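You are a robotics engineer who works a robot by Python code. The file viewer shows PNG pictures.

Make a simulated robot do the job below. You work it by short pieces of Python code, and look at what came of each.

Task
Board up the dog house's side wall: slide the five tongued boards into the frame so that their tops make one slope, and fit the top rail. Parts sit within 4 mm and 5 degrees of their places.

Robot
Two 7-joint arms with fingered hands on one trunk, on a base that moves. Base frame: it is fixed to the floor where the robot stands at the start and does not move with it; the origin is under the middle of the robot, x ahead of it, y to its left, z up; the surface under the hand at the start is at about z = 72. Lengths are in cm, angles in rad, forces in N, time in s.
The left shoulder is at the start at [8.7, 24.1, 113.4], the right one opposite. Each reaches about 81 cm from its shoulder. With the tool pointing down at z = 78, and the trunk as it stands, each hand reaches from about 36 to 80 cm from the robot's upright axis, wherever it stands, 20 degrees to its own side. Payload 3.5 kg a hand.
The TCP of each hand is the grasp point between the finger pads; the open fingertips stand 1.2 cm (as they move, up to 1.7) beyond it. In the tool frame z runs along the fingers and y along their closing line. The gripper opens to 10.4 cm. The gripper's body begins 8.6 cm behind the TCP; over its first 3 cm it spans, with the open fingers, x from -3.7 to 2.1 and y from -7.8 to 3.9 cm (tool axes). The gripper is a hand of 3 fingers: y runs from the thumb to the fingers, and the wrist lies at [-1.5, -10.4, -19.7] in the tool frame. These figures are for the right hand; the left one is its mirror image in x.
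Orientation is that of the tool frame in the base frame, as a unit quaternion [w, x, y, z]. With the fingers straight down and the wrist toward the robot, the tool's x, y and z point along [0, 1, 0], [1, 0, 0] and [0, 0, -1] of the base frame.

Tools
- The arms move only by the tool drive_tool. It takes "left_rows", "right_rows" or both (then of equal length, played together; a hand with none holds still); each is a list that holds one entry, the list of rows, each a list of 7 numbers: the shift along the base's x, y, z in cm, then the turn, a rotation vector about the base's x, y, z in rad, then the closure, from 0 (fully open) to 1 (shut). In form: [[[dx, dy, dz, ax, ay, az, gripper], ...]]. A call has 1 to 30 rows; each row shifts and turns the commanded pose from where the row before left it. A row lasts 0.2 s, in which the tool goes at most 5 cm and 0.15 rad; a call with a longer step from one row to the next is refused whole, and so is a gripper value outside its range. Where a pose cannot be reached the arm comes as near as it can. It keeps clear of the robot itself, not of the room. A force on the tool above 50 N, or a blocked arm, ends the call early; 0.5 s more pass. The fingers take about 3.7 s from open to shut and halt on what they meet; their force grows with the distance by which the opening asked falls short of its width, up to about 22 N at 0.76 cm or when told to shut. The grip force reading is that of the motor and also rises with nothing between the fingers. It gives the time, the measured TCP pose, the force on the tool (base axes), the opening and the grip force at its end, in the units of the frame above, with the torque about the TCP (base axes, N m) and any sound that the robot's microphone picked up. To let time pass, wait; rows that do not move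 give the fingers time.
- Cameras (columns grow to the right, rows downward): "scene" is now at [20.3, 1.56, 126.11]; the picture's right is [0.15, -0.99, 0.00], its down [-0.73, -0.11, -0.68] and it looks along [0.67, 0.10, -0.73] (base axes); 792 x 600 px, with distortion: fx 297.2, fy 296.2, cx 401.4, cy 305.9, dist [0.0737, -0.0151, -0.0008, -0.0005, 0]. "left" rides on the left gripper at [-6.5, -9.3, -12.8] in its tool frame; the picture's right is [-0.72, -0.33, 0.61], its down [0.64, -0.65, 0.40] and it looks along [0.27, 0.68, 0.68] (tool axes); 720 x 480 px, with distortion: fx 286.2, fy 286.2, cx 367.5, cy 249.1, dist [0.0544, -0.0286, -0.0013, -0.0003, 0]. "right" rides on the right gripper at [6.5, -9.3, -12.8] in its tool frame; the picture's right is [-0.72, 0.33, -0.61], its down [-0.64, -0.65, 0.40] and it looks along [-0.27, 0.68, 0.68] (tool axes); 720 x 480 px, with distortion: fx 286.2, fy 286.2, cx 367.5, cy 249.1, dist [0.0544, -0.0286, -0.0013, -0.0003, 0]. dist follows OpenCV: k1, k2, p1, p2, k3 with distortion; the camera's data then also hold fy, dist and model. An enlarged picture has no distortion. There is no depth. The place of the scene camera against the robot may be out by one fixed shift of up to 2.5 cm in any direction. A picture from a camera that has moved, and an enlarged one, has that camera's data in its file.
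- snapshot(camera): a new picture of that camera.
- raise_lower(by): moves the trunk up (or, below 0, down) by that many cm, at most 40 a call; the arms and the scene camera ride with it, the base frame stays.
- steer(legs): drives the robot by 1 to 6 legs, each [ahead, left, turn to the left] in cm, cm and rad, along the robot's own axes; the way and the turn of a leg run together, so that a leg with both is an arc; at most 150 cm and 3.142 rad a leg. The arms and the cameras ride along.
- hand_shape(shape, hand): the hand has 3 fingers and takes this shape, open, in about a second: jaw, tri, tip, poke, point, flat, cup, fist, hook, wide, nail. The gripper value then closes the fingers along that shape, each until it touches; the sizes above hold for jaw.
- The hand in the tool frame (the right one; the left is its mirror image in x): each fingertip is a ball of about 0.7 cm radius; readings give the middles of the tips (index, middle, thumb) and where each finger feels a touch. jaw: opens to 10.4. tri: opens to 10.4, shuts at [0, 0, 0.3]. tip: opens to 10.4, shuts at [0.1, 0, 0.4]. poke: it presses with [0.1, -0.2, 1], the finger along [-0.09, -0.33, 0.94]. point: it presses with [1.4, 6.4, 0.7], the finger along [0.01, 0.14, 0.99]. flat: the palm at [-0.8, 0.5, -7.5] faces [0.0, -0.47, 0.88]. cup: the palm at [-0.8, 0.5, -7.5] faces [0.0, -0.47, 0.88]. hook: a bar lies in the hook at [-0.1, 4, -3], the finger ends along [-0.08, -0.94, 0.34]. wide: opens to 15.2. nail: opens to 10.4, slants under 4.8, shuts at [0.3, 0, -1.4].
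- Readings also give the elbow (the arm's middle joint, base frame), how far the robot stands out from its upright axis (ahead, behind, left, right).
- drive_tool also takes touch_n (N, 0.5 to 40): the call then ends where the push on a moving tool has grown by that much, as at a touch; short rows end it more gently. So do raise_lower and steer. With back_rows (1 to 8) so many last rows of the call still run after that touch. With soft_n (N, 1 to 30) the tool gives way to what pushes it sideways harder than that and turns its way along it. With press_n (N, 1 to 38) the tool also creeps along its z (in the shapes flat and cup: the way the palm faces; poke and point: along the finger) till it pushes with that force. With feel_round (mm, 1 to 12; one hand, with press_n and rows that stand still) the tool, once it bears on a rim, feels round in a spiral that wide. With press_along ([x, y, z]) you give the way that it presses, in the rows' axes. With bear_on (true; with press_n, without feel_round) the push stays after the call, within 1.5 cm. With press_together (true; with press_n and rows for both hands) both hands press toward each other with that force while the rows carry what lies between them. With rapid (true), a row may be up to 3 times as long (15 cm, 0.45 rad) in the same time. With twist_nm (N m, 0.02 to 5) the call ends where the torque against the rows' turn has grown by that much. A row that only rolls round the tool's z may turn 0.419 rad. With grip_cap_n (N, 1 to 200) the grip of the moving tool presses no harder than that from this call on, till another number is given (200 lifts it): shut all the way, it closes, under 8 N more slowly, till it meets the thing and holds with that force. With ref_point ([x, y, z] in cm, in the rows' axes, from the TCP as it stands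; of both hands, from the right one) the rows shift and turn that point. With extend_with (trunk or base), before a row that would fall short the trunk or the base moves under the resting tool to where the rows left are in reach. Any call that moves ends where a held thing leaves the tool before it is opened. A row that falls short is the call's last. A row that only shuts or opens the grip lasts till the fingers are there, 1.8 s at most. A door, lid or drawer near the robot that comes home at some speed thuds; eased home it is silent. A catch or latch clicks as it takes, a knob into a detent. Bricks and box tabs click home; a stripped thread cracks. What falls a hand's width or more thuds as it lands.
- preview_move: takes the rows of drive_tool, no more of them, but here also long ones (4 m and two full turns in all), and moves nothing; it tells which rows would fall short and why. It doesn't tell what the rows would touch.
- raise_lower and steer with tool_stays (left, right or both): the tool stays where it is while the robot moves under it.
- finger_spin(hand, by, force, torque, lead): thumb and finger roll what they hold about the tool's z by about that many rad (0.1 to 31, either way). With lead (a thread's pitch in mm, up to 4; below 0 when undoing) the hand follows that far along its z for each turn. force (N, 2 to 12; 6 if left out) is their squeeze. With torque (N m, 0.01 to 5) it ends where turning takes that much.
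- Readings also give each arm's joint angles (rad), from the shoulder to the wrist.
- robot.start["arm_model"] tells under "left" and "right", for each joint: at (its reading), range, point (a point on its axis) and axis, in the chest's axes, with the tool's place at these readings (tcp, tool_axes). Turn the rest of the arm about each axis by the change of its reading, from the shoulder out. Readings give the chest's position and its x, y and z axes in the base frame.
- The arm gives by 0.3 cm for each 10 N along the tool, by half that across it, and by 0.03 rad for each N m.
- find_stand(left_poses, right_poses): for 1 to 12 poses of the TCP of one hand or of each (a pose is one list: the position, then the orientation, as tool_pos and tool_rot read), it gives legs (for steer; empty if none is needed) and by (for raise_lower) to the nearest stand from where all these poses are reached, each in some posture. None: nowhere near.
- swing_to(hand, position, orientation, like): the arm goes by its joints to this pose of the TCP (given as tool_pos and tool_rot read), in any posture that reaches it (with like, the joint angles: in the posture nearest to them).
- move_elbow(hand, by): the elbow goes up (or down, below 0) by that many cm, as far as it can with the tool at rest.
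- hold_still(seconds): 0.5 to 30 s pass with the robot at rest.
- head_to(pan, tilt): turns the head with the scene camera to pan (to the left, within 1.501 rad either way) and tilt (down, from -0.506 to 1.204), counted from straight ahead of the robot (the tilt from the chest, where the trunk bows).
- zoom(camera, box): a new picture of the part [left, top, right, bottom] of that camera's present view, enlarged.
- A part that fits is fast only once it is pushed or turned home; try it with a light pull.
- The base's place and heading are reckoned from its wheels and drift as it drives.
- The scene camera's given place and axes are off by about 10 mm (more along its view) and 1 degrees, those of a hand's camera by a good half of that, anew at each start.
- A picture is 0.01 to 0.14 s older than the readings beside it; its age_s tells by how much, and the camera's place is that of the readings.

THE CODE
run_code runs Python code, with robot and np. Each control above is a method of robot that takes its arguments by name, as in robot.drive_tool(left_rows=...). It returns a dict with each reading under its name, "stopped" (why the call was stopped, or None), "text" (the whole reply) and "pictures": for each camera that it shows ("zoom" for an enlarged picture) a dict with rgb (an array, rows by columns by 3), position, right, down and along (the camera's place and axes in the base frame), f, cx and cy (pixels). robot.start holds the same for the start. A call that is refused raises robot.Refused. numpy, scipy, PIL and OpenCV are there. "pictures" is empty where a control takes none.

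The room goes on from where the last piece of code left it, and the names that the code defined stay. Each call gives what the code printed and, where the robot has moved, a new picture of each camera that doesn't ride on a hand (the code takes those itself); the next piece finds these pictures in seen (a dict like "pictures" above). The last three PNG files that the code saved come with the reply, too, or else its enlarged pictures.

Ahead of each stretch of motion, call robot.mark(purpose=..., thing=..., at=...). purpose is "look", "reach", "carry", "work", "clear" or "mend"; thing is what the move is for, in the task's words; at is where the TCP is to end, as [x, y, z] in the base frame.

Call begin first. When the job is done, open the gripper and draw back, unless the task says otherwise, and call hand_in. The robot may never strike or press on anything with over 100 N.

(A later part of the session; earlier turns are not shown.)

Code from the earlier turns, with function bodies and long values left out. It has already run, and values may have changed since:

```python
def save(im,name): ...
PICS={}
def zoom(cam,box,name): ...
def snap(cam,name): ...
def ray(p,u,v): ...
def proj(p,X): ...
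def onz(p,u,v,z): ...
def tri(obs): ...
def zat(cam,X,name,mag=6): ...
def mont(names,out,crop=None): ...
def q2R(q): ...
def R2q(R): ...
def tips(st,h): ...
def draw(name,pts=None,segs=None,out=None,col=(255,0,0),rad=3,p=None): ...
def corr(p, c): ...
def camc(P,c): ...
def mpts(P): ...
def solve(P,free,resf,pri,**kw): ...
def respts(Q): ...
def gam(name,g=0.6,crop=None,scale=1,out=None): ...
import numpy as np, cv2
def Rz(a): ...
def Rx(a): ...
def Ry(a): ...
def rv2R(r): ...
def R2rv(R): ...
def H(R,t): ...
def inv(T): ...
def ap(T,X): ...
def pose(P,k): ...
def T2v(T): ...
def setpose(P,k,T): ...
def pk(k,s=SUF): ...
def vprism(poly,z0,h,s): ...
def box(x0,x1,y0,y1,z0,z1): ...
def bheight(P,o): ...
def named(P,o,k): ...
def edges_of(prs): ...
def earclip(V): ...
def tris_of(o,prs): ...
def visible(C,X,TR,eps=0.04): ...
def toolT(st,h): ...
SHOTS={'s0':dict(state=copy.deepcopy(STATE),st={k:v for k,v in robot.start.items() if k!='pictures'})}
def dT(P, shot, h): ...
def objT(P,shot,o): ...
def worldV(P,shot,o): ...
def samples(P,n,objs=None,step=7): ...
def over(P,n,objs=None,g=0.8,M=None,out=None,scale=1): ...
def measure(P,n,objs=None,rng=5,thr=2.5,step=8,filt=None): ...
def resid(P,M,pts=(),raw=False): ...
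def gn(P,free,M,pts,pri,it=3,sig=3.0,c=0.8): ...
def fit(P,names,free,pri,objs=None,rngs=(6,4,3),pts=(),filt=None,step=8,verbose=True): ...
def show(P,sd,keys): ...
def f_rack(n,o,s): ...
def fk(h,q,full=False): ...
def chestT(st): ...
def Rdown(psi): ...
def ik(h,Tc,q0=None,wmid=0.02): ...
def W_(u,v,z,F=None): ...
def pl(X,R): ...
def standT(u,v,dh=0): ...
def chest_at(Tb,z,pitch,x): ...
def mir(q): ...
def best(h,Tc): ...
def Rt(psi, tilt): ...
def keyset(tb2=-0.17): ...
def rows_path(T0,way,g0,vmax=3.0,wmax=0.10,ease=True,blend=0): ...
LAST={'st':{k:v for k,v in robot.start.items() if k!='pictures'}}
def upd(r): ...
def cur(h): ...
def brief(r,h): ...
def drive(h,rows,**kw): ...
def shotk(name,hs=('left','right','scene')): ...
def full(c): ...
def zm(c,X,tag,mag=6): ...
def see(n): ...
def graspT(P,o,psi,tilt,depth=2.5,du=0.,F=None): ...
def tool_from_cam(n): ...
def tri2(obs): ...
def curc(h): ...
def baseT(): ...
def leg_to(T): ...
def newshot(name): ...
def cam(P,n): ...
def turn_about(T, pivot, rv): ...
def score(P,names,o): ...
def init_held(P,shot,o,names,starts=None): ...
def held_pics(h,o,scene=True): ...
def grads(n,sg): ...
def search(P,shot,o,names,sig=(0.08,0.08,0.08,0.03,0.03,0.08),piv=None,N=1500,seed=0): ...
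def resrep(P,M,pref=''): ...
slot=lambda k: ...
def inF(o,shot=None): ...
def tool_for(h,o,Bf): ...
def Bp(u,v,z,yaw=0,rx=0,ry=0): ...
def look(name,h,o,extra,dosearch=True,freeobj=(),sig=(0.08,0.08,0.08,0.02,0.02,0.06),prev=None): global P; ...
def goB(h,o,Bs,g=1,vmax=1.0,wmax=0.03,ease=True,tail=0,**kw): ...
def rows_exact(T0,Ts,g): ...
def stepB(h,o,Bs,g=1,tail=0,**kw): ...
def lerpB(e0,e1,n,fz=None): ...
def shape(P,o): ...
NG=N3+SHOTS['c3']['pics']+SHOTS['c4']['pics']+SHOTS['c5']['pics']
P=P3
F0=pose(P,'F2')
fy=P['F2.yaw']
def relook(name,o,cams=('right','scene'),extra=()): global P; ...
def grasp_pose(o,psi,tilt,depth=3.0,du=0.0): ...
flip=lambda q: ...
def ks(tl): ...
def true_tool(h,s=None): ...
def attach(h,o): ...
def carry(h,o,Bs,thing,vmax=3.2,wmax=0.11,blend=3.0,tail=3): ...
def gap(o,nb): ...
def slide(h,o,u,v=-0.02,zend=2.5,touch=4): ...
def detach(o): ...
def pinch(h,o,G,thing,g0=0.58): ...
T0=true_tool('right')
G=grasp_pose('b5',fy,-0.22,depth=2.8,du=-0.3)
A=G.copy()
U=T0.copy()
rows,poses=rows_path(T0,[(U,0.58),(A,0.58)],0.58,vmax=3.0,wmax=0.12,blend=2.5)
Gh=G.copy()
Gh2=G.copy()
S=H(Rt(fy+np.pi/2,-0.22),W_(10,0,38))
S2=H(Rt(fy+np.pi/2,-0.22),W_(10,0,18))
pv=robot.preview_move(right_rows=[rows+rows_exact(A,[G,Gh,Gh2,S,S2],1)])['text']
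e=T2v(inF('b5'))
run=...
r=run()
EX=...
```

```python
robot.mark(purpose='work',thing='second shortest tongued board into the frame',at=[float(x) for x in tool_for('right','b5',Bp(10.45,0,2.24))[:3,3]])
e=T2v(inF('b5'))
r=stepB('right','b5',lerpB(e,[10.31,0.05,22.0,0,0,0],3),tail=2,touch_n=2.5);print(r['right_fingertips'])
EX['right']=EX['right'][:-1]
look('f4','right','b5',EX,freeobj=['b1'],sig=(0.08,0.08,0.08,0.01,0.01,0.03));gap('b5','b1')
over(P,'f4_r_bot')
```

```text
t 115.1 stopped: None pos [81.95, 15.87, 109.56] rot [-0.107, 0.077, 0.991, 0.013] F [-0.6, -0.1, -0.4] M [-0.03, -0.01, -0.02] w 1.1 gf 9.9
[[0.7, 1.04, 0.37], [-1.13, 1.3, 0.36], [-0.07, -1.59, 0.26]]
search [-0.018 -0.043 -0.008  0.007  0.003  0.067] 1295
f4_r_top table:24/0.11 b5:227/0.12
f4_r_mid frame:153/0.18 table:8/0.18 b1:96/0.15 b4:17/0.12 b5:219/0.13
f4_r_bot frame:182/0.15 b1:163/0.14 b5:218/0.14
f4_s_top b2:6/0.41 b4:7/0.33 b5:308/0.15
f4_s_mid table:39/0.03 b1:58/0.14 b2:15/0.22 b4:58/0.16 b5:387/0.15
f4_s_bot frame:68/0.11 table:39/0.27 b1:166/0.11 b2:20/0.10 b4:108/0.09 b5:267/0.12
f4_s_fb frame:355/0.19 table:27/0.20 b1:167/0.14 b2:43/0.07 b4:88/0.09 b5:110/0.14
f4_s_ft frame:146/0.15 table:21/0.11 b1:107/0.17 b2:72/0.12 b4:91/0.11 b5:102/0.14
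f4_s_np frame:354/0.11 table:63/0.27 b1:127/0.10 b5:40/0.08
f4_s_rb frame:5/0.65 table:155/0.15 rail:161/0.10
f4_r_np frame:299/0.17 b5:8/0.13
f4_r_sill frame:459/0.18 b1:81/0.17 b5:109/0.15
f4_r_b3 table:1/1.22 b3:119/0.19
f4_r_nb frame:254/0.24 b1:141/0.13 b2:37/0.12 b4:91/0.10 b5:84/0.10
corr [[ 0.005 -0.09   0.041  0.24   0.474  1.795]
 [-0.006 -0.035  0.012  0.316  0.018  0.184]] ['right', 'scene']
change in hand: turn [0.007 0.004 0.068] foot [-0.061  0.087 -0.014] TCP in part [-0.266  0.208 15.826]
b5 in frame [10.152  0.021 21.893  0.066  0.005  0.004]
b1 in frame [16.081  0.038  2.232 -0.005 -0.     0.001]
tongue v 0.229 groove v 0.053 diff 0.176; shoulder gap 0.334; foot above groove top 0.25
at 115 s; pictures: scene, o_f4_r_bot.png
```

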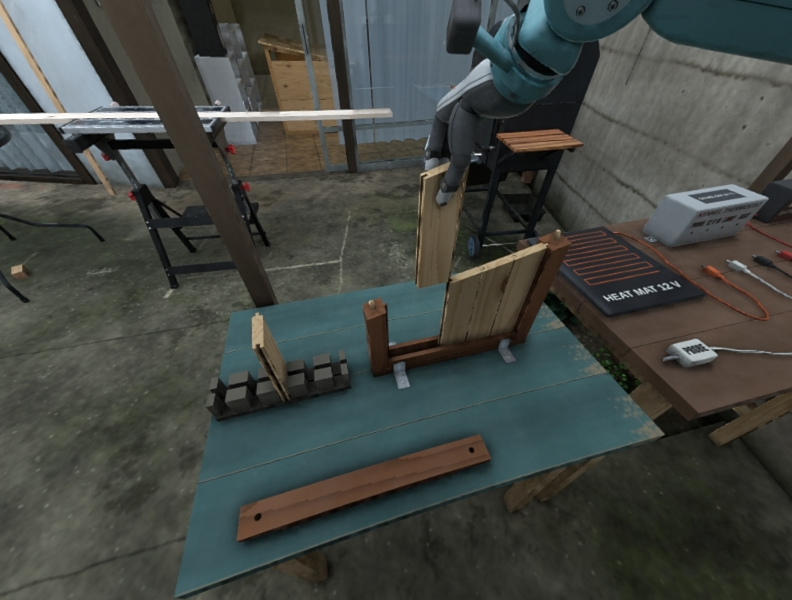

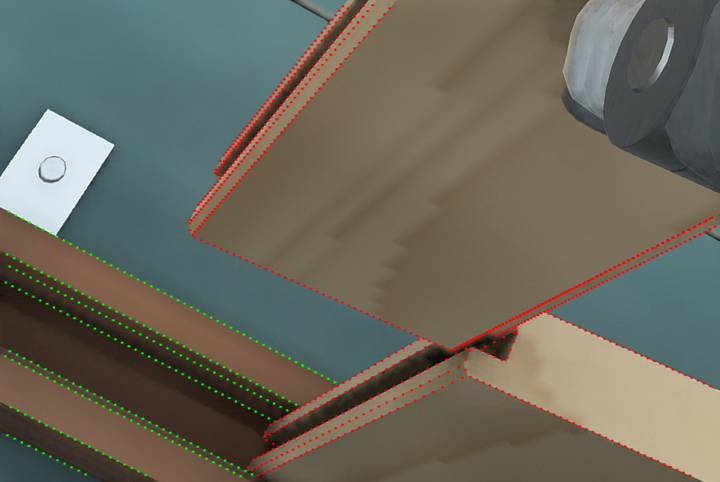

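```python
e=T2v(inF('b5'))
r=stepB('right','b5',lerpB(e,[10.32,0.05,21.92,0,0.003,0.002],3),tail=3,touch_n=2.5);print(r['right_fingertips'])
look('f5','right','b5',EX,freeobj=['b1'],sig=(0.08,0.08,0.08,0.01,0.01,0.04));gap('b5','b1')
over(P,'f5_r_bot')
```

```text
t 116.5 stopped: None pos [82.2, 15.89, 109.65] rot [-0.107, 0.107, 0.988, 0.016] F [-0.1, 0.0, -0.8] M [0.03, 0.0, 0.0] w 1.09 gf 9.8
[[0.48, 1.11, 0.33], [-1.13, 1.3, 0.36], [0.0, -1.45, 0.36]]
search [ 0.022  0.011 -0.008 -0.012 -0.01  -0.04 ] 1287
f5_r_top table:23/0.06 b5:204/0.11
f5_r_mid frame:138/0.20 table:9/0.06 b1:85/0.18 b2:2/0.12 b4:31/0.11 b5:209/0.14
f5_r_bot frame:176/0.13 b1:137/0.12 b5:219/0.11
f5_s_top b2:8/0.34 b4:8/0.31 b5:278/0.14
f5_s_mid table:36/0.07 b1:53/0.19 b2:20/0.20 b4:60/0.14 b5:342/0.13
f5_s_bot frame:64/0.13 table:39/0.26 b1:167/0.13 b2:21/0.08 b4:107/0.14 b5:244/0.11
f5_s_fb frame:358/0.20 table:26/0.18 b1:162/0.15 b2:42/0.09 b4:88/0.09 b5:105/0.11
f5_s_ft frame:145/0.16 table:19/0.11 b1:101/0.15 b2:71/0.12 b4:91/0.11 b5:105/0.13
f5_s_np frame:357/0.12 table:64/0.25 b1:122/0.08 b5:39/0.07
f5_s_rb frame:7/0.63 table:153/0.14 rail:161/0.11
f5_r_np frame:299/0.16
f5_r_sill frame:466/0.16 b1:71/0.25 b5:98/0.12
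f5_r_b3 b3:75/0.13
f5_r_nb frame:282/0.18 b1:125/0.13 b2:40/0.13 b4:82/0.11 b5:108/0.11
corr [[-0.096  0.037  0.056 -0.292 -0.901  0.435]
 [-0.007 -0.026  0.01   0.336  0.025  0.248]] ['right', 'scene']
change in hand: turn [-0.012 -0.01  -0.041] foot [ 0.167 -0.192  0.001] TCP in part [-0.294  0.196 15.832]
b5 in frame [10.439 -0.046 21.923 -0.035 -0.007 -0.005]
b1 in frame [16.083  0.043  2.23  -0.004  0.     0.   ]
tongue v -0.157 groove v 0.052 diff -0.209; shoulder gap 0.042; foot above groove top 0.31
at 117 s; pictures: scene, o_f5_r_bot.png
```

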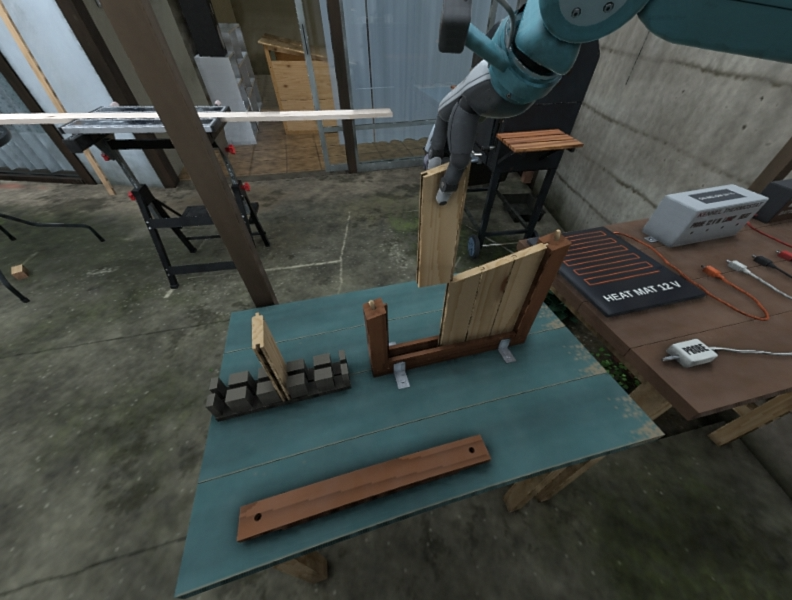

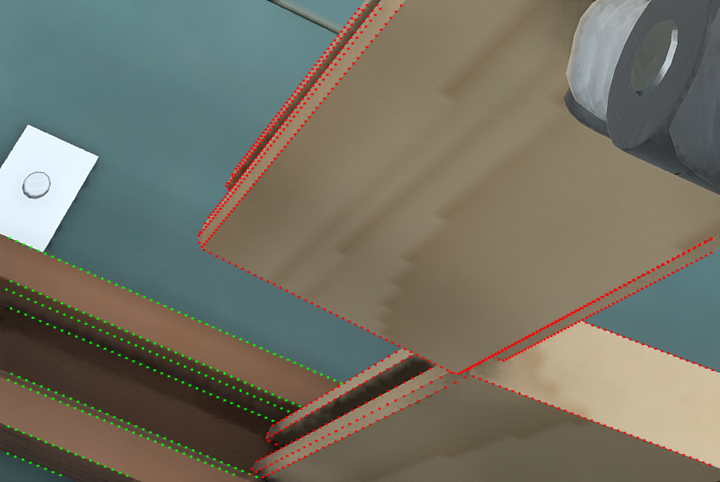

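```python
CNT={'n':0}
def quick(h,o,nb,ex):
    import io,contextlib
    CNT['n']+=1
    with contextlib.redirect_stdout(io.StringIO()):
        look(f"q{CNT['n']}",h,o,ex,sig=(0.06,0.06,0.06,0.008,0.008,0.035))
    print(LAST['st']['time_s'],LAST['st'][h+'_fingertips'],LAST['st'][h+'_grasp_force'],T2v(inF(o)),'res',round(float(np.median(np.abs(resid(P,[m for m in LAST['M'] if m['o']==o],raw=True)))),2));gap(o,nb)
def prune():
    keep=set(NG)|set(SHOTS[LAST['shot']]['pics'])|set(LAST['base'].values())
    for n in list(PICS):
        if n not in keep: PICS[n].pop('sm',None)
prune()
e=T2v(inF('b5'))
r=stepB('right','b5',lerpB(e,[10.35,0.07,21.9,-0.02,-0.004,-0.002],2),tail=3,touch_n=2.5,grip_cap_n=6)
EQ={'scene':[('fb',(20,0,10),5),('np',(1,0,10),5)],'right':[('np',(0,0,14),5),('sill',(6,0,3),5),('nb',(16,-1,19),4)]}
quick('right','b5','b1',EQ)
for i in range(3):
    upd(robot.hold_still(seconds=0.5));quick('right','b5','b1',EQ)
over(P,LAST['shot']+'_r_bot')
```

```text
t 117.7 stopped: None pos [82.21, 15.9, 109.61] rot [-0.107, 0.103, 0.989, 0.016] F [-0.6, -0.9, -1.2] M [-0.01, 0.02, 0.0] w 1.01 gf 6.0
117.7 [[0.56, 1.12, 0.39], [-1.05, 1.27, 0.35], [0.0, -1.45, 0.36]] 6.0 [10.262  0.22  21.878 -0.04   0.012  0.006] res 0.11
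tongue v 0.095 groove v 0.052 diff 0.043; shoulder gap 0.220; foot above groove top 0.23
118.2 [[0.56, 1.12, 0.39], [-1.05, 1.27, 0.35], [0.0, -1.45, 0.36]] 6.0 [10.377  0.109 21.861 -0.033  0.003 -0.003] res 0.13
tongue v 0.004 groove v 0.052 diff -0.048; shoulder gap 0.104; foot above groove top 0.24
118.7 [[0.56, 1.12, 0.39], [-1.05, 1.27, 0.35], [0.0, -1.45, 0.36]] 6.0 [10.382  0.109 21.862 -0.033  0.003 -0.003] res 0.13
tongue v 0.005 groove v 0.052 diff -0.047; shoulder gap 0.099; foot above groove top 0.24
119.2 [[0.56, 1.12, 0.39], [-1.05, 1.27, 0.35], [0.0, -1.45, 0.36]] 6.2 [10.381  0.109 21.862 -0.033  0.003 -0.003] res 0.12
tongue v 0.005 groove v 0.052 diff -0.046; shoulder gap 0.100; foot above groove top 0.24
at 119 s; pictures: scene, o_q4_r_bot.png
```

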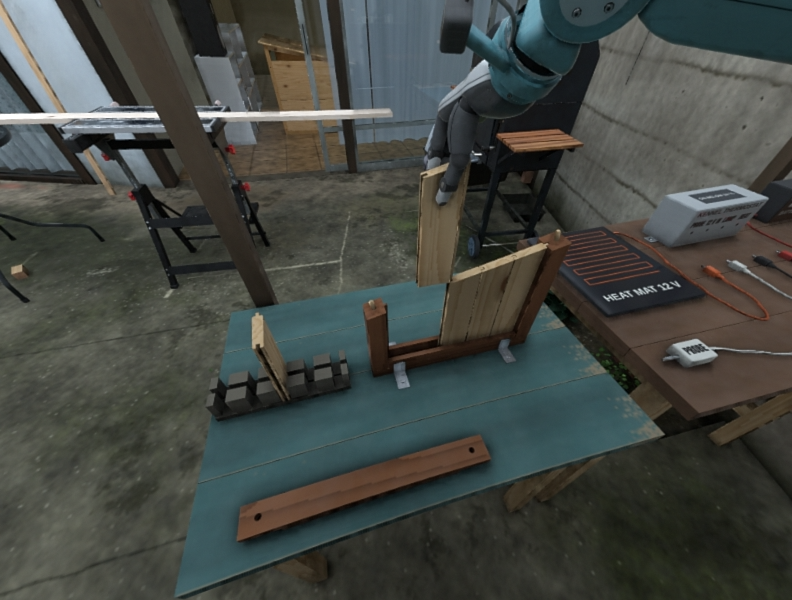

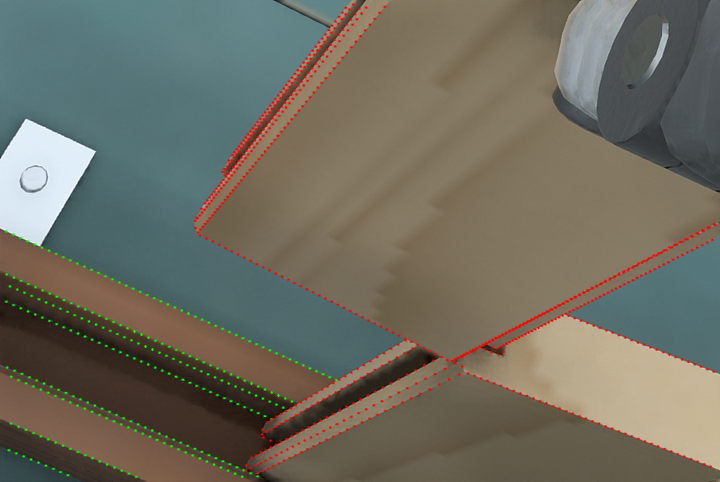

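```python
e=T2v(inF('b5'))
r=stepB('right','b5',[Bp(10.34,e[1]+0.04,z,*e[3:]) for z in (21.8,21.65,21.4,21.1,20.7,20.2,19.7)],tail=2,touch_n=2.5);print(r.get('right_mean force'),r['right_fingertips'])
quick('right','b5','b1',EQ)
e=T2v(inF('b5'))
if not r['stopped'] and e[2]<20.0 and e[0]>10.15 and abs(e[1])<0.25:
    r=slide('right','b5',10.41,0.03,touch=3)
    EX['right']=[('sill',(5,0,4),4),('np',(0,0,14),4),('nb',(16,-1,12),4)]
    look('f6','right','b5',EX,freeobj=['b1'],sig=(0.1,0.1,0.1,0.015,0.015,0.04));gap('b5','b1')
over(P,LAST['shot']+'_s_bot');over(P,LAST['shot']+'_s_top')
```

```text
t 121.2 stopped: None pos [81.99, 15.96, 107.18] rot [-0.107, 0.103, 0.989, 0.016] F [0.6, -0.1, -0.8] M [0.0, -0.01, 0.04] w 0.99 gf 6.3
[0.21, -0.21, -0.76] [[0.56, 1.12, 0.39], [-1.05, 1.27, 0.35], [0.0, -1.45, 0.36]]
121.2 [[0.56, 1.12, 0.39], [-1.05, 1.27, 0.35], [0.0, -1.45, 0.36]] 6.3 [10.296  0.109 19.677 -0.032  0.002 -0.004] res 0.13
tongue v 0.007 groove v 0.052 diff -0.044; shoulder gap 0.183; foot above groove top -1.94
t 128.8 stopped: None pos [82.27, 15.88, 90.13] rot [-0.107, 0.085, 0.991, 0.013] F [-0.8, 0.2, -0.6] M [-0.03, 0.0, -0.02] w 0.94 gf 5.6
[-0.05, -0.05, -1.06] [[0.56, 1.12, 0.39], [-1.05, 1.27, 0.35], [0.03, -1.49, 0.4]]
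search [ 0.011  0.01  -0.024 -0.002  0.003  0.001] 924
f6_r_top frame:2/0.29 table:9/1.62 b1:9/0.13 b5:197/0.11
f6_r_mid frame:271/0.23 b1:44/0.14 b4:29/0.32 b5:162/0.16
f6_r_bot frame:302/0.57 b1:46/0.07 b5:115/0.10
f6_s_top frame:324/0.17 table:54/0.17 b1:58/0.13 b2:28/0.11 b4:45/0.10 b5:155/0.13
f6_s_mid frame:376/0.16 table:52/0.22 b1:54/0.12 b2:26/0.16 b4:48/0.11 b5:152/0.14
f6_s_bot frame:474/0.28 b1:50/0.15 b2:9/0.30 b4:48/0.12 b5:128/0.14
f6_s_fb frame:303/0.27 table:35/0.24 b1:60/0.13 b2:33/0.13 b4:45/0.13 b5:154/0.14
f6_s_ft frame:88/0.13 table:21/0.26 b1:39/0.19 b2:21/0.14 b4:37/0.07 b5:18/0.09
f6_s_np frame:322/0.13 table:70/0.31 b1:29/0.14 b5:149/0.13
f6_s_rb frame:7/0.69 table:153/0.15 rail:161/0.12
f6_r_sill frame:408/0.28 b1:12/0.15 b5:138/0.09
f6_r_np frame:267/0.26
f6_r_nb frame:186/0.34 b1:52/0.12 b2:22/0.25 b4:81/0.24
corr [[ 0.    -0.01   0.027  0.821  0.112  2.093]
 [-0.012 -0.02   0.016  0.112 -0.075  0.166]] ['right', 'scene']
change in hand: turn [-0.004  0.004  0.006] foot [-0.045 -0.045 -0.017] TCP in part [-0.267  0.193 15.884]
b5 in frame [10.463  0.046  2.467  0.01  -0.003 -0.001]
b1 in frame [16.076  0.033  2.23  -0.004 -0.001  0.   ]
tongue v 0.076 groove v 0.043 diff 0.033; shoulder gap 0.002; foot above groove top -19.16
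at 129 s; pictures: scene, o_f6_s_bot.png, o_f6_s_top.png
```

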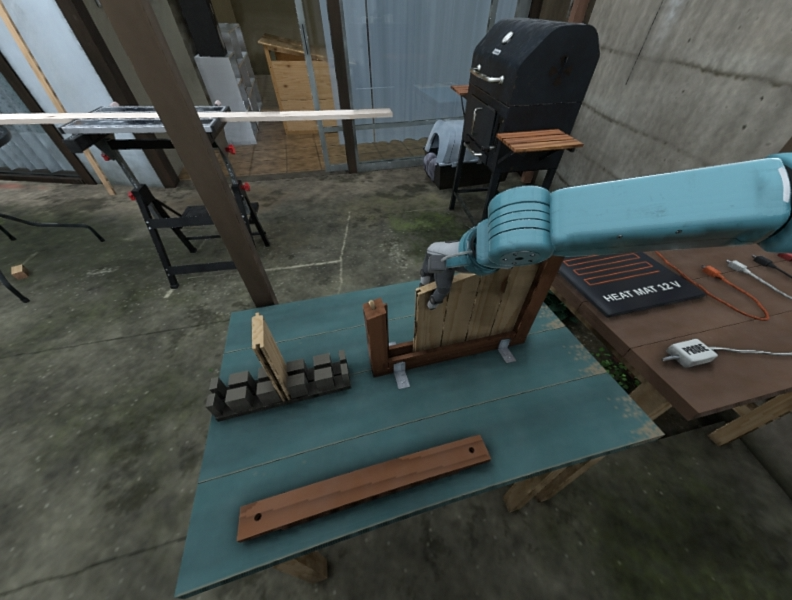

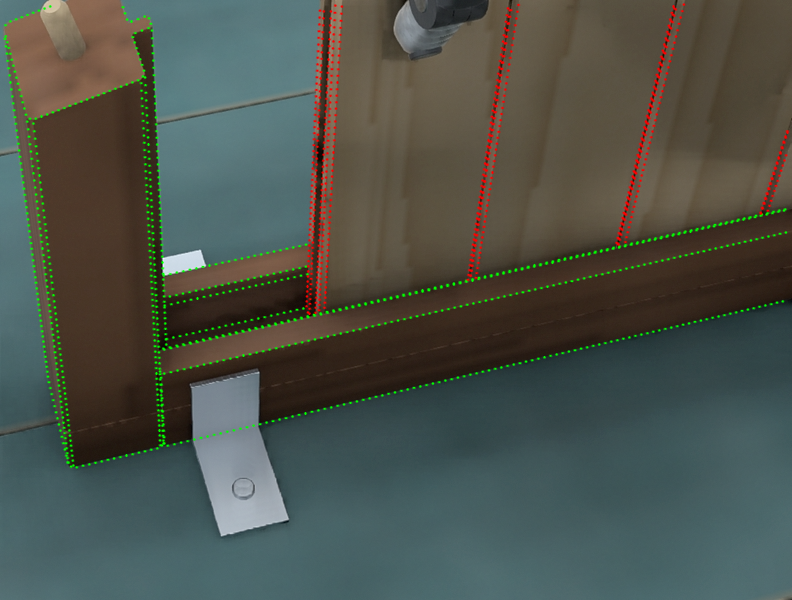

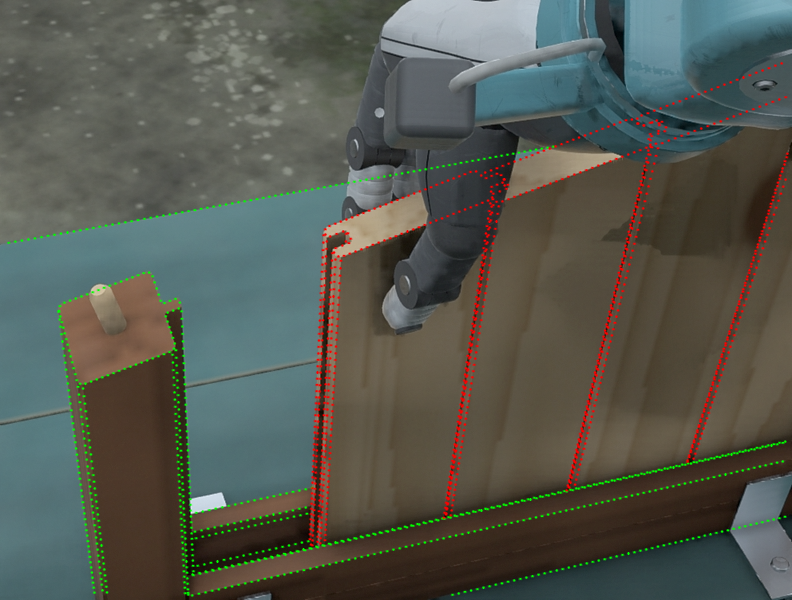

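```python
e=T2v(inF('b5'))
r=stepB('right','b5',[Bp(e[0],0.03,z,*e[3:]) for z in (2.38,2.28,2.19,2.11)],tail=2,touch_n=3);print(r.get('right_mean force'))
quick('right','b5','b1',EX)
assert abs(inF('b5')[2,3]-2.24)<0.08
detach('b5')
T0=true_tool('right')
G=grasp_pose('b3',fy+np.pi,0.15,depth=2.8,du=0.3);A=G.copy();A[2,3]+=8
U=T0.copy();U[2,3]+=7.5;U[:3,3]-=0.8*F0[:3,0]
rows,poses=rows_path(T0,[(U,0.58),(A,0.58)],0.58,vmax=3.0,wmax=0.12,blend=2.5)
Gh=G.copy();Gh[2,3]+=21
pv=robot.preview_move(right_rows=[rows+rows_exact(A,[G,Gh],1)])['text'];print(len(rows),pv)
assert 'every row' in pv
robot.mark(purpose='clear',thing='second shortest tongued board',at=[float(x) for x in U[:3,3]])
r=drive('right',[[0,0,0,0,0,0,0.58]])
assert r['right_gripper_width']>3
robot.mark(purpose='reach',thing='shortest tongued board',at=[float(x) for x in G[:3,3]])
r=drive('right',rows+[[0,0,0,0,0,0,0.58]]);print(r['right_joint angles'],r['right_elbow'],r['chest position'])
look('g1','right',None,{'scene':[('rb',(12,-21,2),4),('ra',(-20,-21,2),4),('rk',(-15,0,10),4),('np',(4,0,10),5)],'right':[('b3',(-18.5,0,15),4),('b3f',(-18.5,0,4),4),('c1',(-28,-20,0),5),('c2',(-30,22,0),5)]},freeobj=['b5'])
over(P,full('right'));over(P,'g1_s_np')
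print(T2v(inv(G)@true_tool('right')))
```

```text
t 130.2 stopped: None pos [82.44, 15.88, 89.85] rot [-0.107, 0.085, 0.991, 0.013] F [-0.5, 0.0, 1.1] M [0.02, -0.01, -0.02] w 0.94 gf 5.7
[-0.15, -0.46, 0.06]
130.2 [[0.56, 1.12, 0.39], [-1.05, 1.27, 0.35], [0.03, -1.49, 0.4]] 5.7 [10.464  0.048  2.233  0.01  -0.002  0.   ] res 0.13
tongue v 0.080 groove v 0.043 diff 0.037; shoulder gap 0.001; foot above groove top -19.39
19 every row is in reach
right fingertips at the last pose, as now bent (base frame): [[52.3, 19.1, 107.8], [52.3, 20.8, 108.1], [54.9, 19.3, 107.9]]
t 131.7 stopped: None pos [82.27, 15.95, 89.79] rot [-0.107, 0.085, 0.991, 0.013] F [-0.6, -0.3, -0.3] M [-0.01, 0.01, 0.0] w 4.32 gf 0.0
t 136.0 stopped: None pos [53.36, 19.46, 95.37] rot [0.053, -0.658, 0.749, 0.047] F [-0.8, -0.3, 0.4] M [0.02, 0.02, 0.01] w 4.32 gf 0.2
[1.827, 0.089, -1.625, 1.15, 1.874, -0.929, -0.607] [84.58, -1.64, 115.2] [57.56, -31.33, 113.71]
g1_s_rb frame:7/0.60 table:152/0.17 rail:161/0.11
g1_s_ra table:144/0.19 rail:163/0.13
g1_s_rk frame:148/0.15 table:120/0.15 b3:221/0.12
g1_s_np frame:343/0.19 table:76/0.22 b1:78/0.18 b4:13/0.17 b5:173/0.14
g1_r_b3 table:49/0.08 b3:277/0.21
g1_r_b3f table:5/0.14 b3:262/0.21
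g1_r_c1 table:38/0.22 rail:64/0.27
g1_r_c2 table:44/0.15 b3:56/0.14
corr [[-0.015 -0.016  0.018  0.274  0.204  0.398]
 [-0.079 -0.157 -0.061  1.41   1.244  2.681]] ['scene', 'right']
b5 in frame [10.457  0.056  2.232  0.011  0.001  0.001]
[-0.974  0.15  -7.893 -0.001 -0.001  0.005]
at 136 s; pictures: scene, o_g1_right.png, o_g1_s_np.png
```

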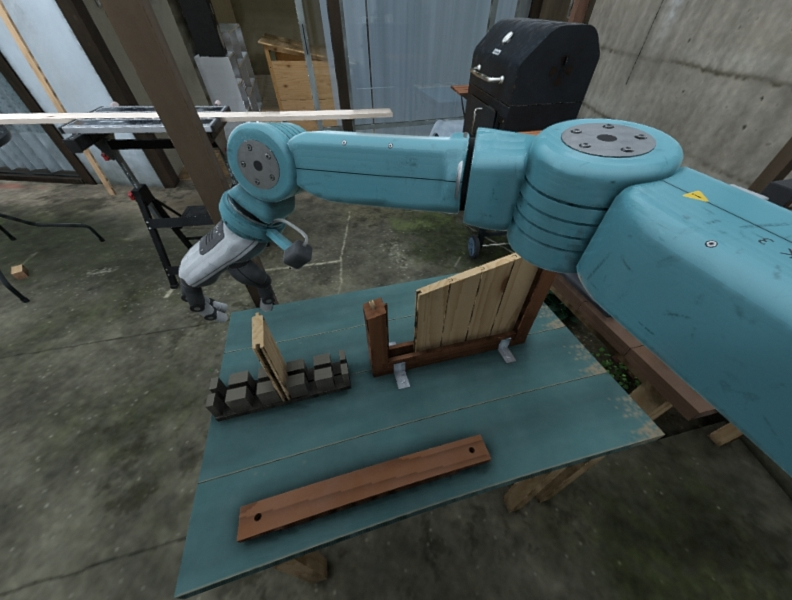

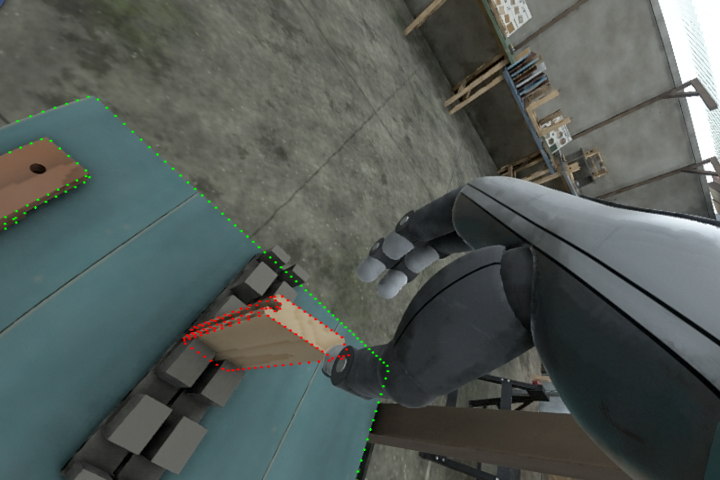

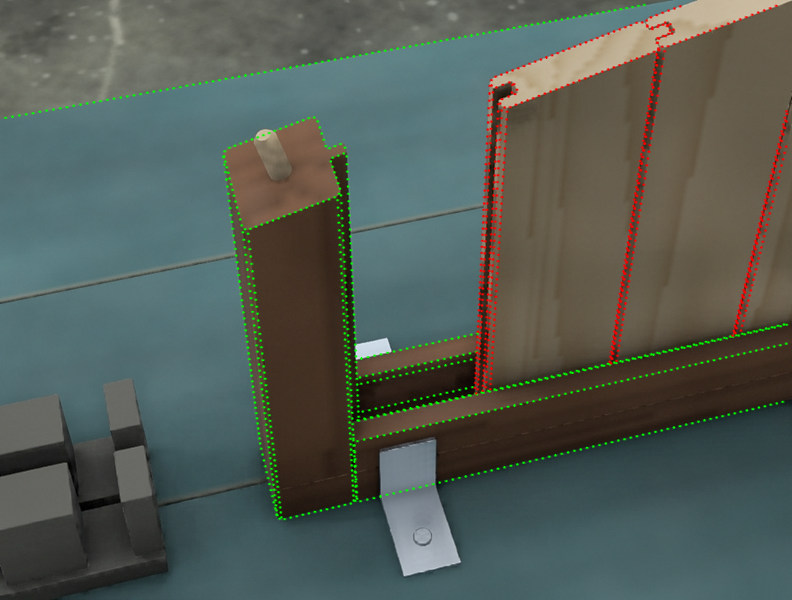

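```python
def pinch(h,o,G,thing,g0=0.58,cap=6):
    Tt=true_tool(h);G1=G.copy();G1[2,3]+=4.5
    rows,_=rows_path(Tt,[(G1,0.64),(G,0.70)],g0,vmax=2.2)
    robot.mark(purpose='reach',thing=thing,at=[float(x) for x in G[:3,3]])
    r=drive(h,rows+[[0,0,0,0,0,0,0.72]]+[[0,0,0,0,0,0,1.0]]*3,grip_cap_n=cap);print(r[h+'_fingertips'],r.get(h+'_touch'),r.get(h+'_mean force'))
    attach(h,o);return r
prune()
r=pinch('right','b3',G,'shortest tongued board')
look('g2','right','b3',{'scene':[('ra',(-20,-21,2),4),('rb',(12,-21,2),4),('np',(0,0,8),5)],'right':[('c1',(-28,-20,0),4),('c2',(-30,22,0),4)]},sig=(0.06,0.06,0.06,0.005,0.005,0.02))
over(P,'g2_s_top')
e=T2v(inF('b3'))
run=carry('right','b3',[Bp(e[0],e[1],10.0,*e[3:]),Bp(e[0]+7,e[1],23.5,e[3]-0.45),Bp(3.2,0,22.6,0.15),Bp(4.65,0,21.3)],'shortest tongued board',blend=2.0)
```

```text
t 139.6 stopped: None pos [53.56, 19.7, 87.37] rot [0.057, -0.657, 0.75, 0.05] F [-0.7, -0.3, 1.2] M [-0.01, 0.03, 0.02] w 0.87 gf 5.9
[[0.58, 0.86, 0.5], [-1.05, 0.96, 0.38], [0.01, -1.72, 0.34]] [[0.55, 0.43, 0.53], [-1.09, 0.43, 0.41], [-0.06, -1.15, 0.31]] [-0.37, -0.18, 0.48]
TCP in part [ 0.432  0.235 14.303]
search [ 0.145 -0.042 -0.14   0.009 -0.002  0.009] 972
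g2_r_top table:2/0.46 b3:247/0.24
g2_r_mid table:9/1.97 b3:326/0.26
g2_r_bot b3:330/0.30
g2_s_top table:91/0.30 b3:242/0.17
g2_s_mid table:63/0.62 b3:246/0.16
g2_s_bot table:25/0.29 b3:272/0.18
g2_s_ra table:145/0.13 rail:164/0.15
g2_s_rb frame:5/0.63 table:155/0.17 rail:161/0.10
g2_s_np frame:311/0.19 table:40/0.22 b1:37/0.17 b5:148/0.17
g2_r_c1 table:37/0.18 rail:62/0.57
g2_r_c2 table:12/0.10 b3:26/0.17
corr [[-0.144 -0.138 -0.044  1.429  2.646  1.585]
 [ 0.034 -0.032  0.03   0.355  0.895  0.4  ]] ['right', 'scene']
change in hand: turn [0.005 0.001 0.01 ] foot [ 0.04  -0.118 -0.012] TCP in part [ 0.378  0.414 14.314]
b3 in frame [-18.524  -0.257   1.249   1.58    0.006   0.001]
clearance [15.9, 16.0, 16.0, 15.5, 13.9, 12.2, 10.6, 9.8, 9.1, 7.5, 5.9, 4.4, 3.3, 2.8, 2.8, 2.6, 2.5, 2.3, 1.6, 1.1]
20 every row is in reach
at 140 s; pictures: scene, o_g2_s_top.png
```

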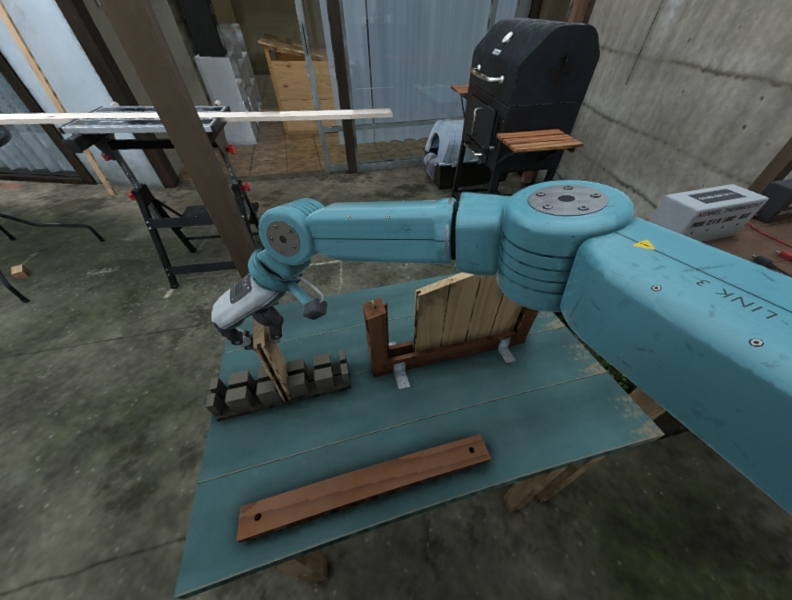

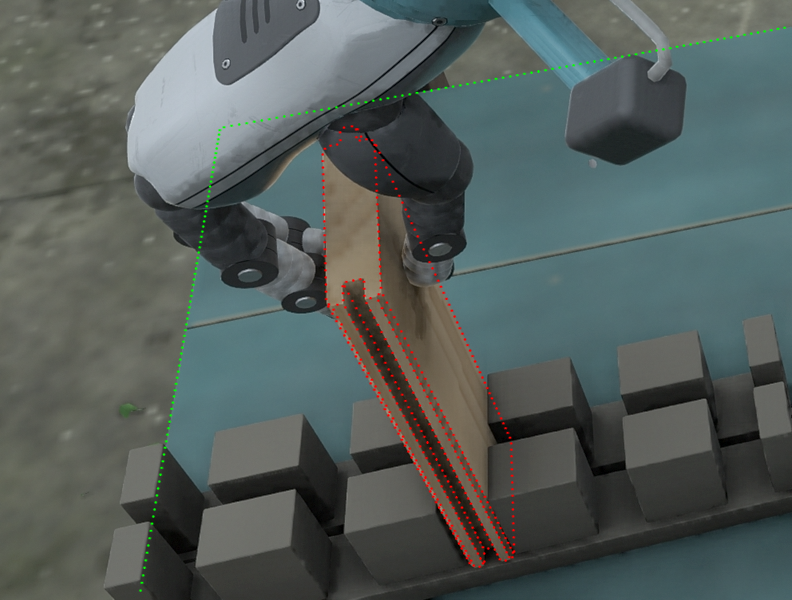

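```python
r=run()
EX={'scene':[('fb',(15,0,10),5),('ft',(25,0,23),5),('np',(1,0,10),5),('rb',(12,-21,2),4)],'right':[('np',(0,0,17),5),('nf',(2,-1,4),5),('nb',(12,-1,18),4),('fp',(28,-1,20),4),('fb',(22,-1,5),4)]}
look('g3','right','b3',EX,freeobj=['b5'],sig=(0.12,0.15,0.12,0.02,0.02,0.06));gap('b3','b5')
def gap2(o='b3'):
    B=inF(o);g=ap(B,[-P['W']/2+0.25,0,0]);f=ap(B,[-P['W']/2,0,0]);print(f'groove v {g[1]:.3f} (post tongue 0); gap to post {f[0]-P["pa"]/2:.3f}; foot above post tongue {g[2]-(P["hn"]+0.25*2.29):.2f}')
gap2()
over(P,'g3_s_bot');over(P,'g3_r_bot');over(P,'g3_r_np')
```

```text
t 144.3 stopped: None pos [77.27, 16.6, 107.45] rot [0.076, 0.069, 0.995, -0.008] F [0.2, -0.4, -0.8] M [-0.03, -0.04, -0.02] w 0.72 gf 5.4
[[0.82, 0.82, 0.51], [-1.1, 1.04, 0.48], [-0.12, -1.73, 0.28]] [[0.77, 0.3, 0.46], [-1.22, 0.37, 0.4], [0.14, -1.2, 0.4]] [2.429, 0.504, -1.986, 1.763, 1.471, -1.311, 1.216]
search [-0.047 -0.06  -0.054 -0.025  0.02   0.037] 1363
g3_r_top table:14/0.08 b3:247/0.29 b5:7/0.11
g3_r_mid frame:105/0.25 table:25/0.15 b1:46/0.13 b3:368/0.21 b5:94/0.19
g3_r_bot frame:145/0.20 b1:2/0.13 b3:395/0.30 b5:146/0.19
g3_s_top table:23/0.19 b1:33/0.22 b3:294/0.15 b5:3/0.43
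g3_s_mid frame:23/0.13 table:57/0.06 b1:56/0.18 b3:345/0.15 b4:17/0.07 b5:81/0.16
g3_s_bot frame:148/0.10 table:58/0.27 b1:79/0.27 b3:232/0.11 b4:16/0.21 b5:193/0.14
g3_s_fb frame:371/0.18 table:30/0.14 b1:92/0.14 b2:43/0.05 b3:130/0.11 b4:61/0.20 b5:177/0.14
g3_s_ft frame:137/0.16 table:32/0.06 b1:71/0.18 b2:75/0.10 b4:77/0.17 b5:43/0.16
g3_s_np frame:326/0.15 table:46/0.22 b1:43/0.20 b3:79/0.10 b5:177/0.17
g3_s_rb frame:5/0.66 table:155/0.17 rail:161/0.12
g3_r_np frame:246/0.20 b3:216/0.35 b5:10/0.14
g3_r_nf frame:311/0.22 b3:108/0.26 b5:78/0.20
g3_r_nb frame:219/0.31 b1:121/0.34 b2:26/0.05 b3:72/0.06 b4:56/0.18 b5:159/0.19
g3_r_fp frame:146/0.24 table:21/0.19 b1:81/0.31 b2:115/0.14 b3:4/0.09 b4:76/0.26 b5:21/0.16
g3_r_fb frame:267/0.29 table:1/0.77 b1:121/0.35 b2:45/0.06 b3:32/0.06 b4:64/0.11 b5:130/0.14
corr [[-0.124 -0.013  0.078  0.947  0.113  1.183]
 [-0.014 -0.032  0.013  0.29  -0.165  0.281]] ['right', 'scene']
change in hand: turn [-0.025  0.019  0.036] foot [-0.305 -0.441 -0.027] TCP in part [ 0.428  0.482 14.368]
b3 in frame [ 4.447 -0.566 21.266  0.038 -0.023  0.019]
b5 in frame [10.461  0.032  2.234  0.011 -0.     0.   ]
tongue v -0.447 groove v 0.008 diff -0.454; shoulder gap 0.408; foot above groove top 0.99
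groove v -0.662 (post tongue 0); gap to post -0.057; foot above post tongue 2.43
at 144 s; pictures: scene, o_g3_s_bot.png, o_g3_r_bot.png, o_g3_r_np.png
```

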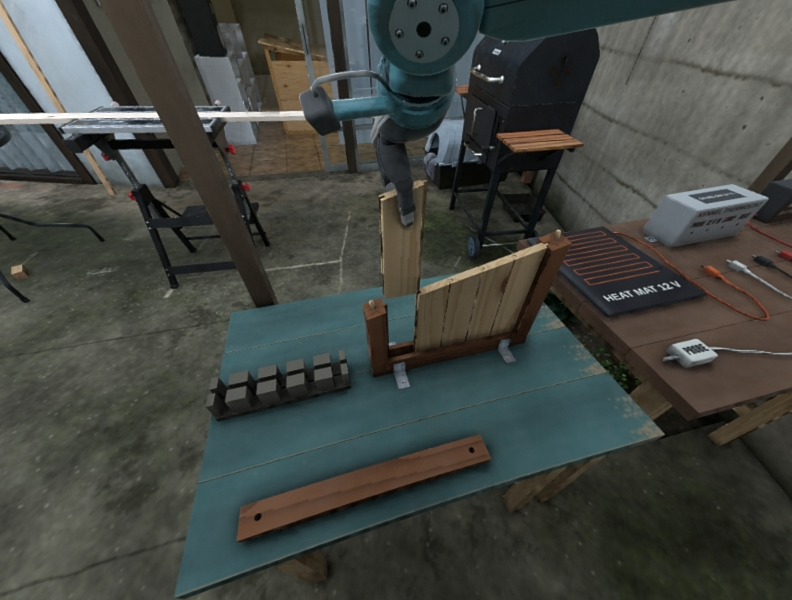

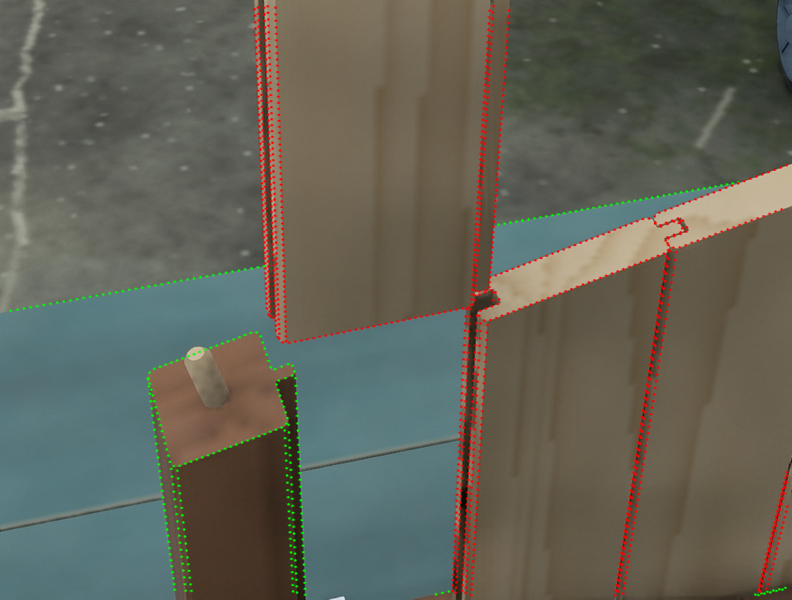

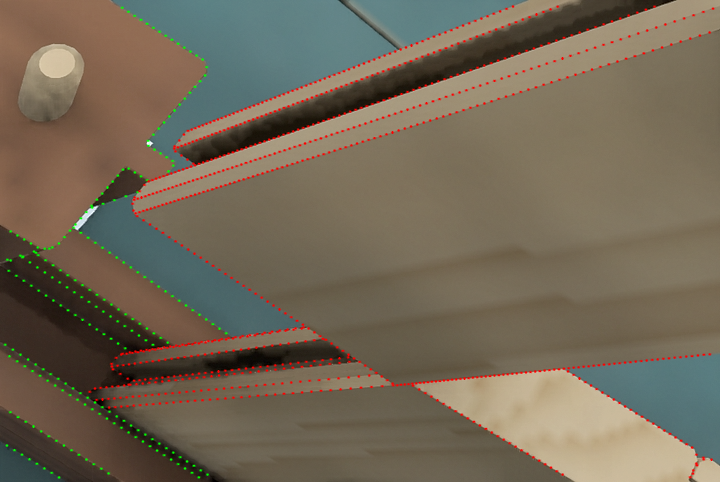

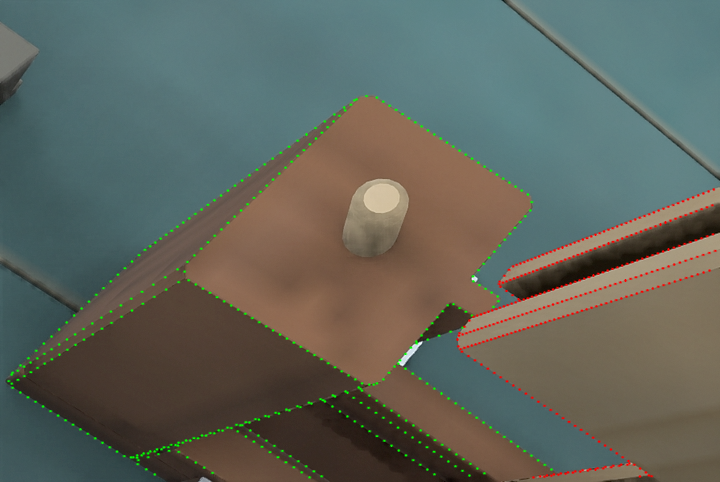

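```python
robot.mark(purpose='work',thing='shortest tongued board into the frame',at=[float(x) for x in tool_for('right','b3',Bp(4.65,0,2.24))[:3,3]])
e=T2v(inF('b3'))
r=stepB('right','b3',lerpB(e,[4.68,0.005,20.62,0,0,0],4),tail=3,touch_n=2.5)
quick('right','b3','b5',EX);gap2()
over(P,LAST['shot']+'_r_bot')
```

```text
t 145.9 stopped: None pos [77.26, 16.78, 106.68] rot [0.084, 0.087, 0.993, 0.001] F [0.0, -0.1, 0.2] M [0.02, -0.02, -0.01] w 0.72 gf 6.1
145.9 [[0.82, 0.82, 0.51], [-1.1, 1.04, 0.48], [-0.12, -1.73, 0.28]] 6.1 [ 4.632 -0.047 20.6    0.003 -0.003  0.004] res 0.18
tongue v -0.038 groove v 0.008 diff -0.046; shoulder gap 0.220; foot above groove top 0.38
groove v -0.054 (post tongue 0); gap to post 0.125; foot above post tongue 1.73
at 146 s; pictures: scene, o_q7_r_bot.png
```

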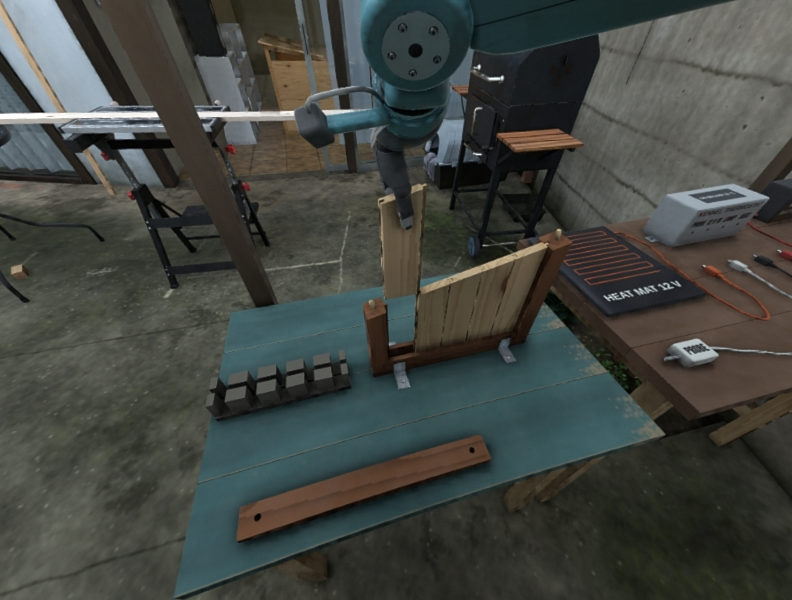

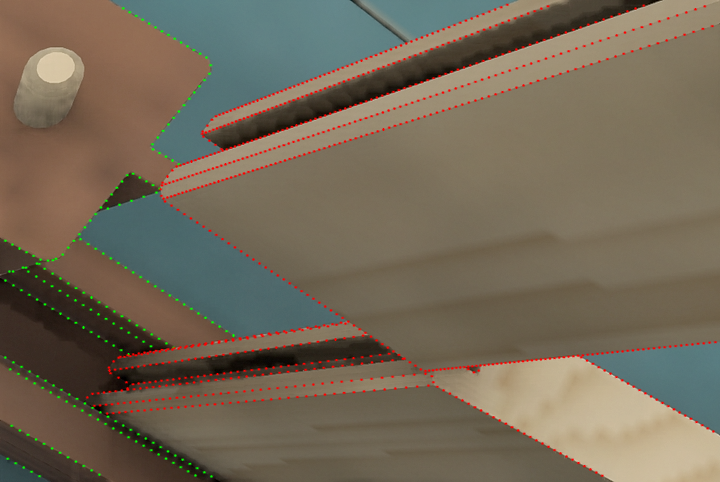

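```python
e=T2v(inF('b3'))
r=stepB('right','b3',[Bp(4.67,e[1]+0.05,z,*e[3:]) for z in (20.52,20.35,20.1,19.8,19.5,19.2)],tail=2,touch_n=2.5);print(r.get('right_mean force'))
quick('right','b3','b5',EX);gap2()
over(P,LAST['shot']+'_r_bot');over(P,LAST['shot']+'_s_bot')
```

```text
t 147.7 stopped: None pos [77.36, 16.73, 105.21] rot [0.084, 0.087, 0.993, 0.001] F [0.1, -0.9, -0.5] M [0.0, 0.0, -0.03] w 0.72 gf 6.1
[0.15, 0.54, -0.77]
147.7 [[0.82, 0.82, 0.51], [-1.1, 1.04, 0.48], [-0.12, -1.73, 0.28]] 6.1 [ 4.667 -0.003 19.17   0.003 -0.002  0.003] res 0.19
tongue v 0.006 groove v 0.008 diff -0.002; shoulder gap 0.185; foot above groove top -1.05
groove v -0.010 (post tongue 0); gap to post 0.160; foot above post tongue 0.29
at 148 s; pictures: scene, o_q8_r_bot.png, o_q8_s_bot.png
```

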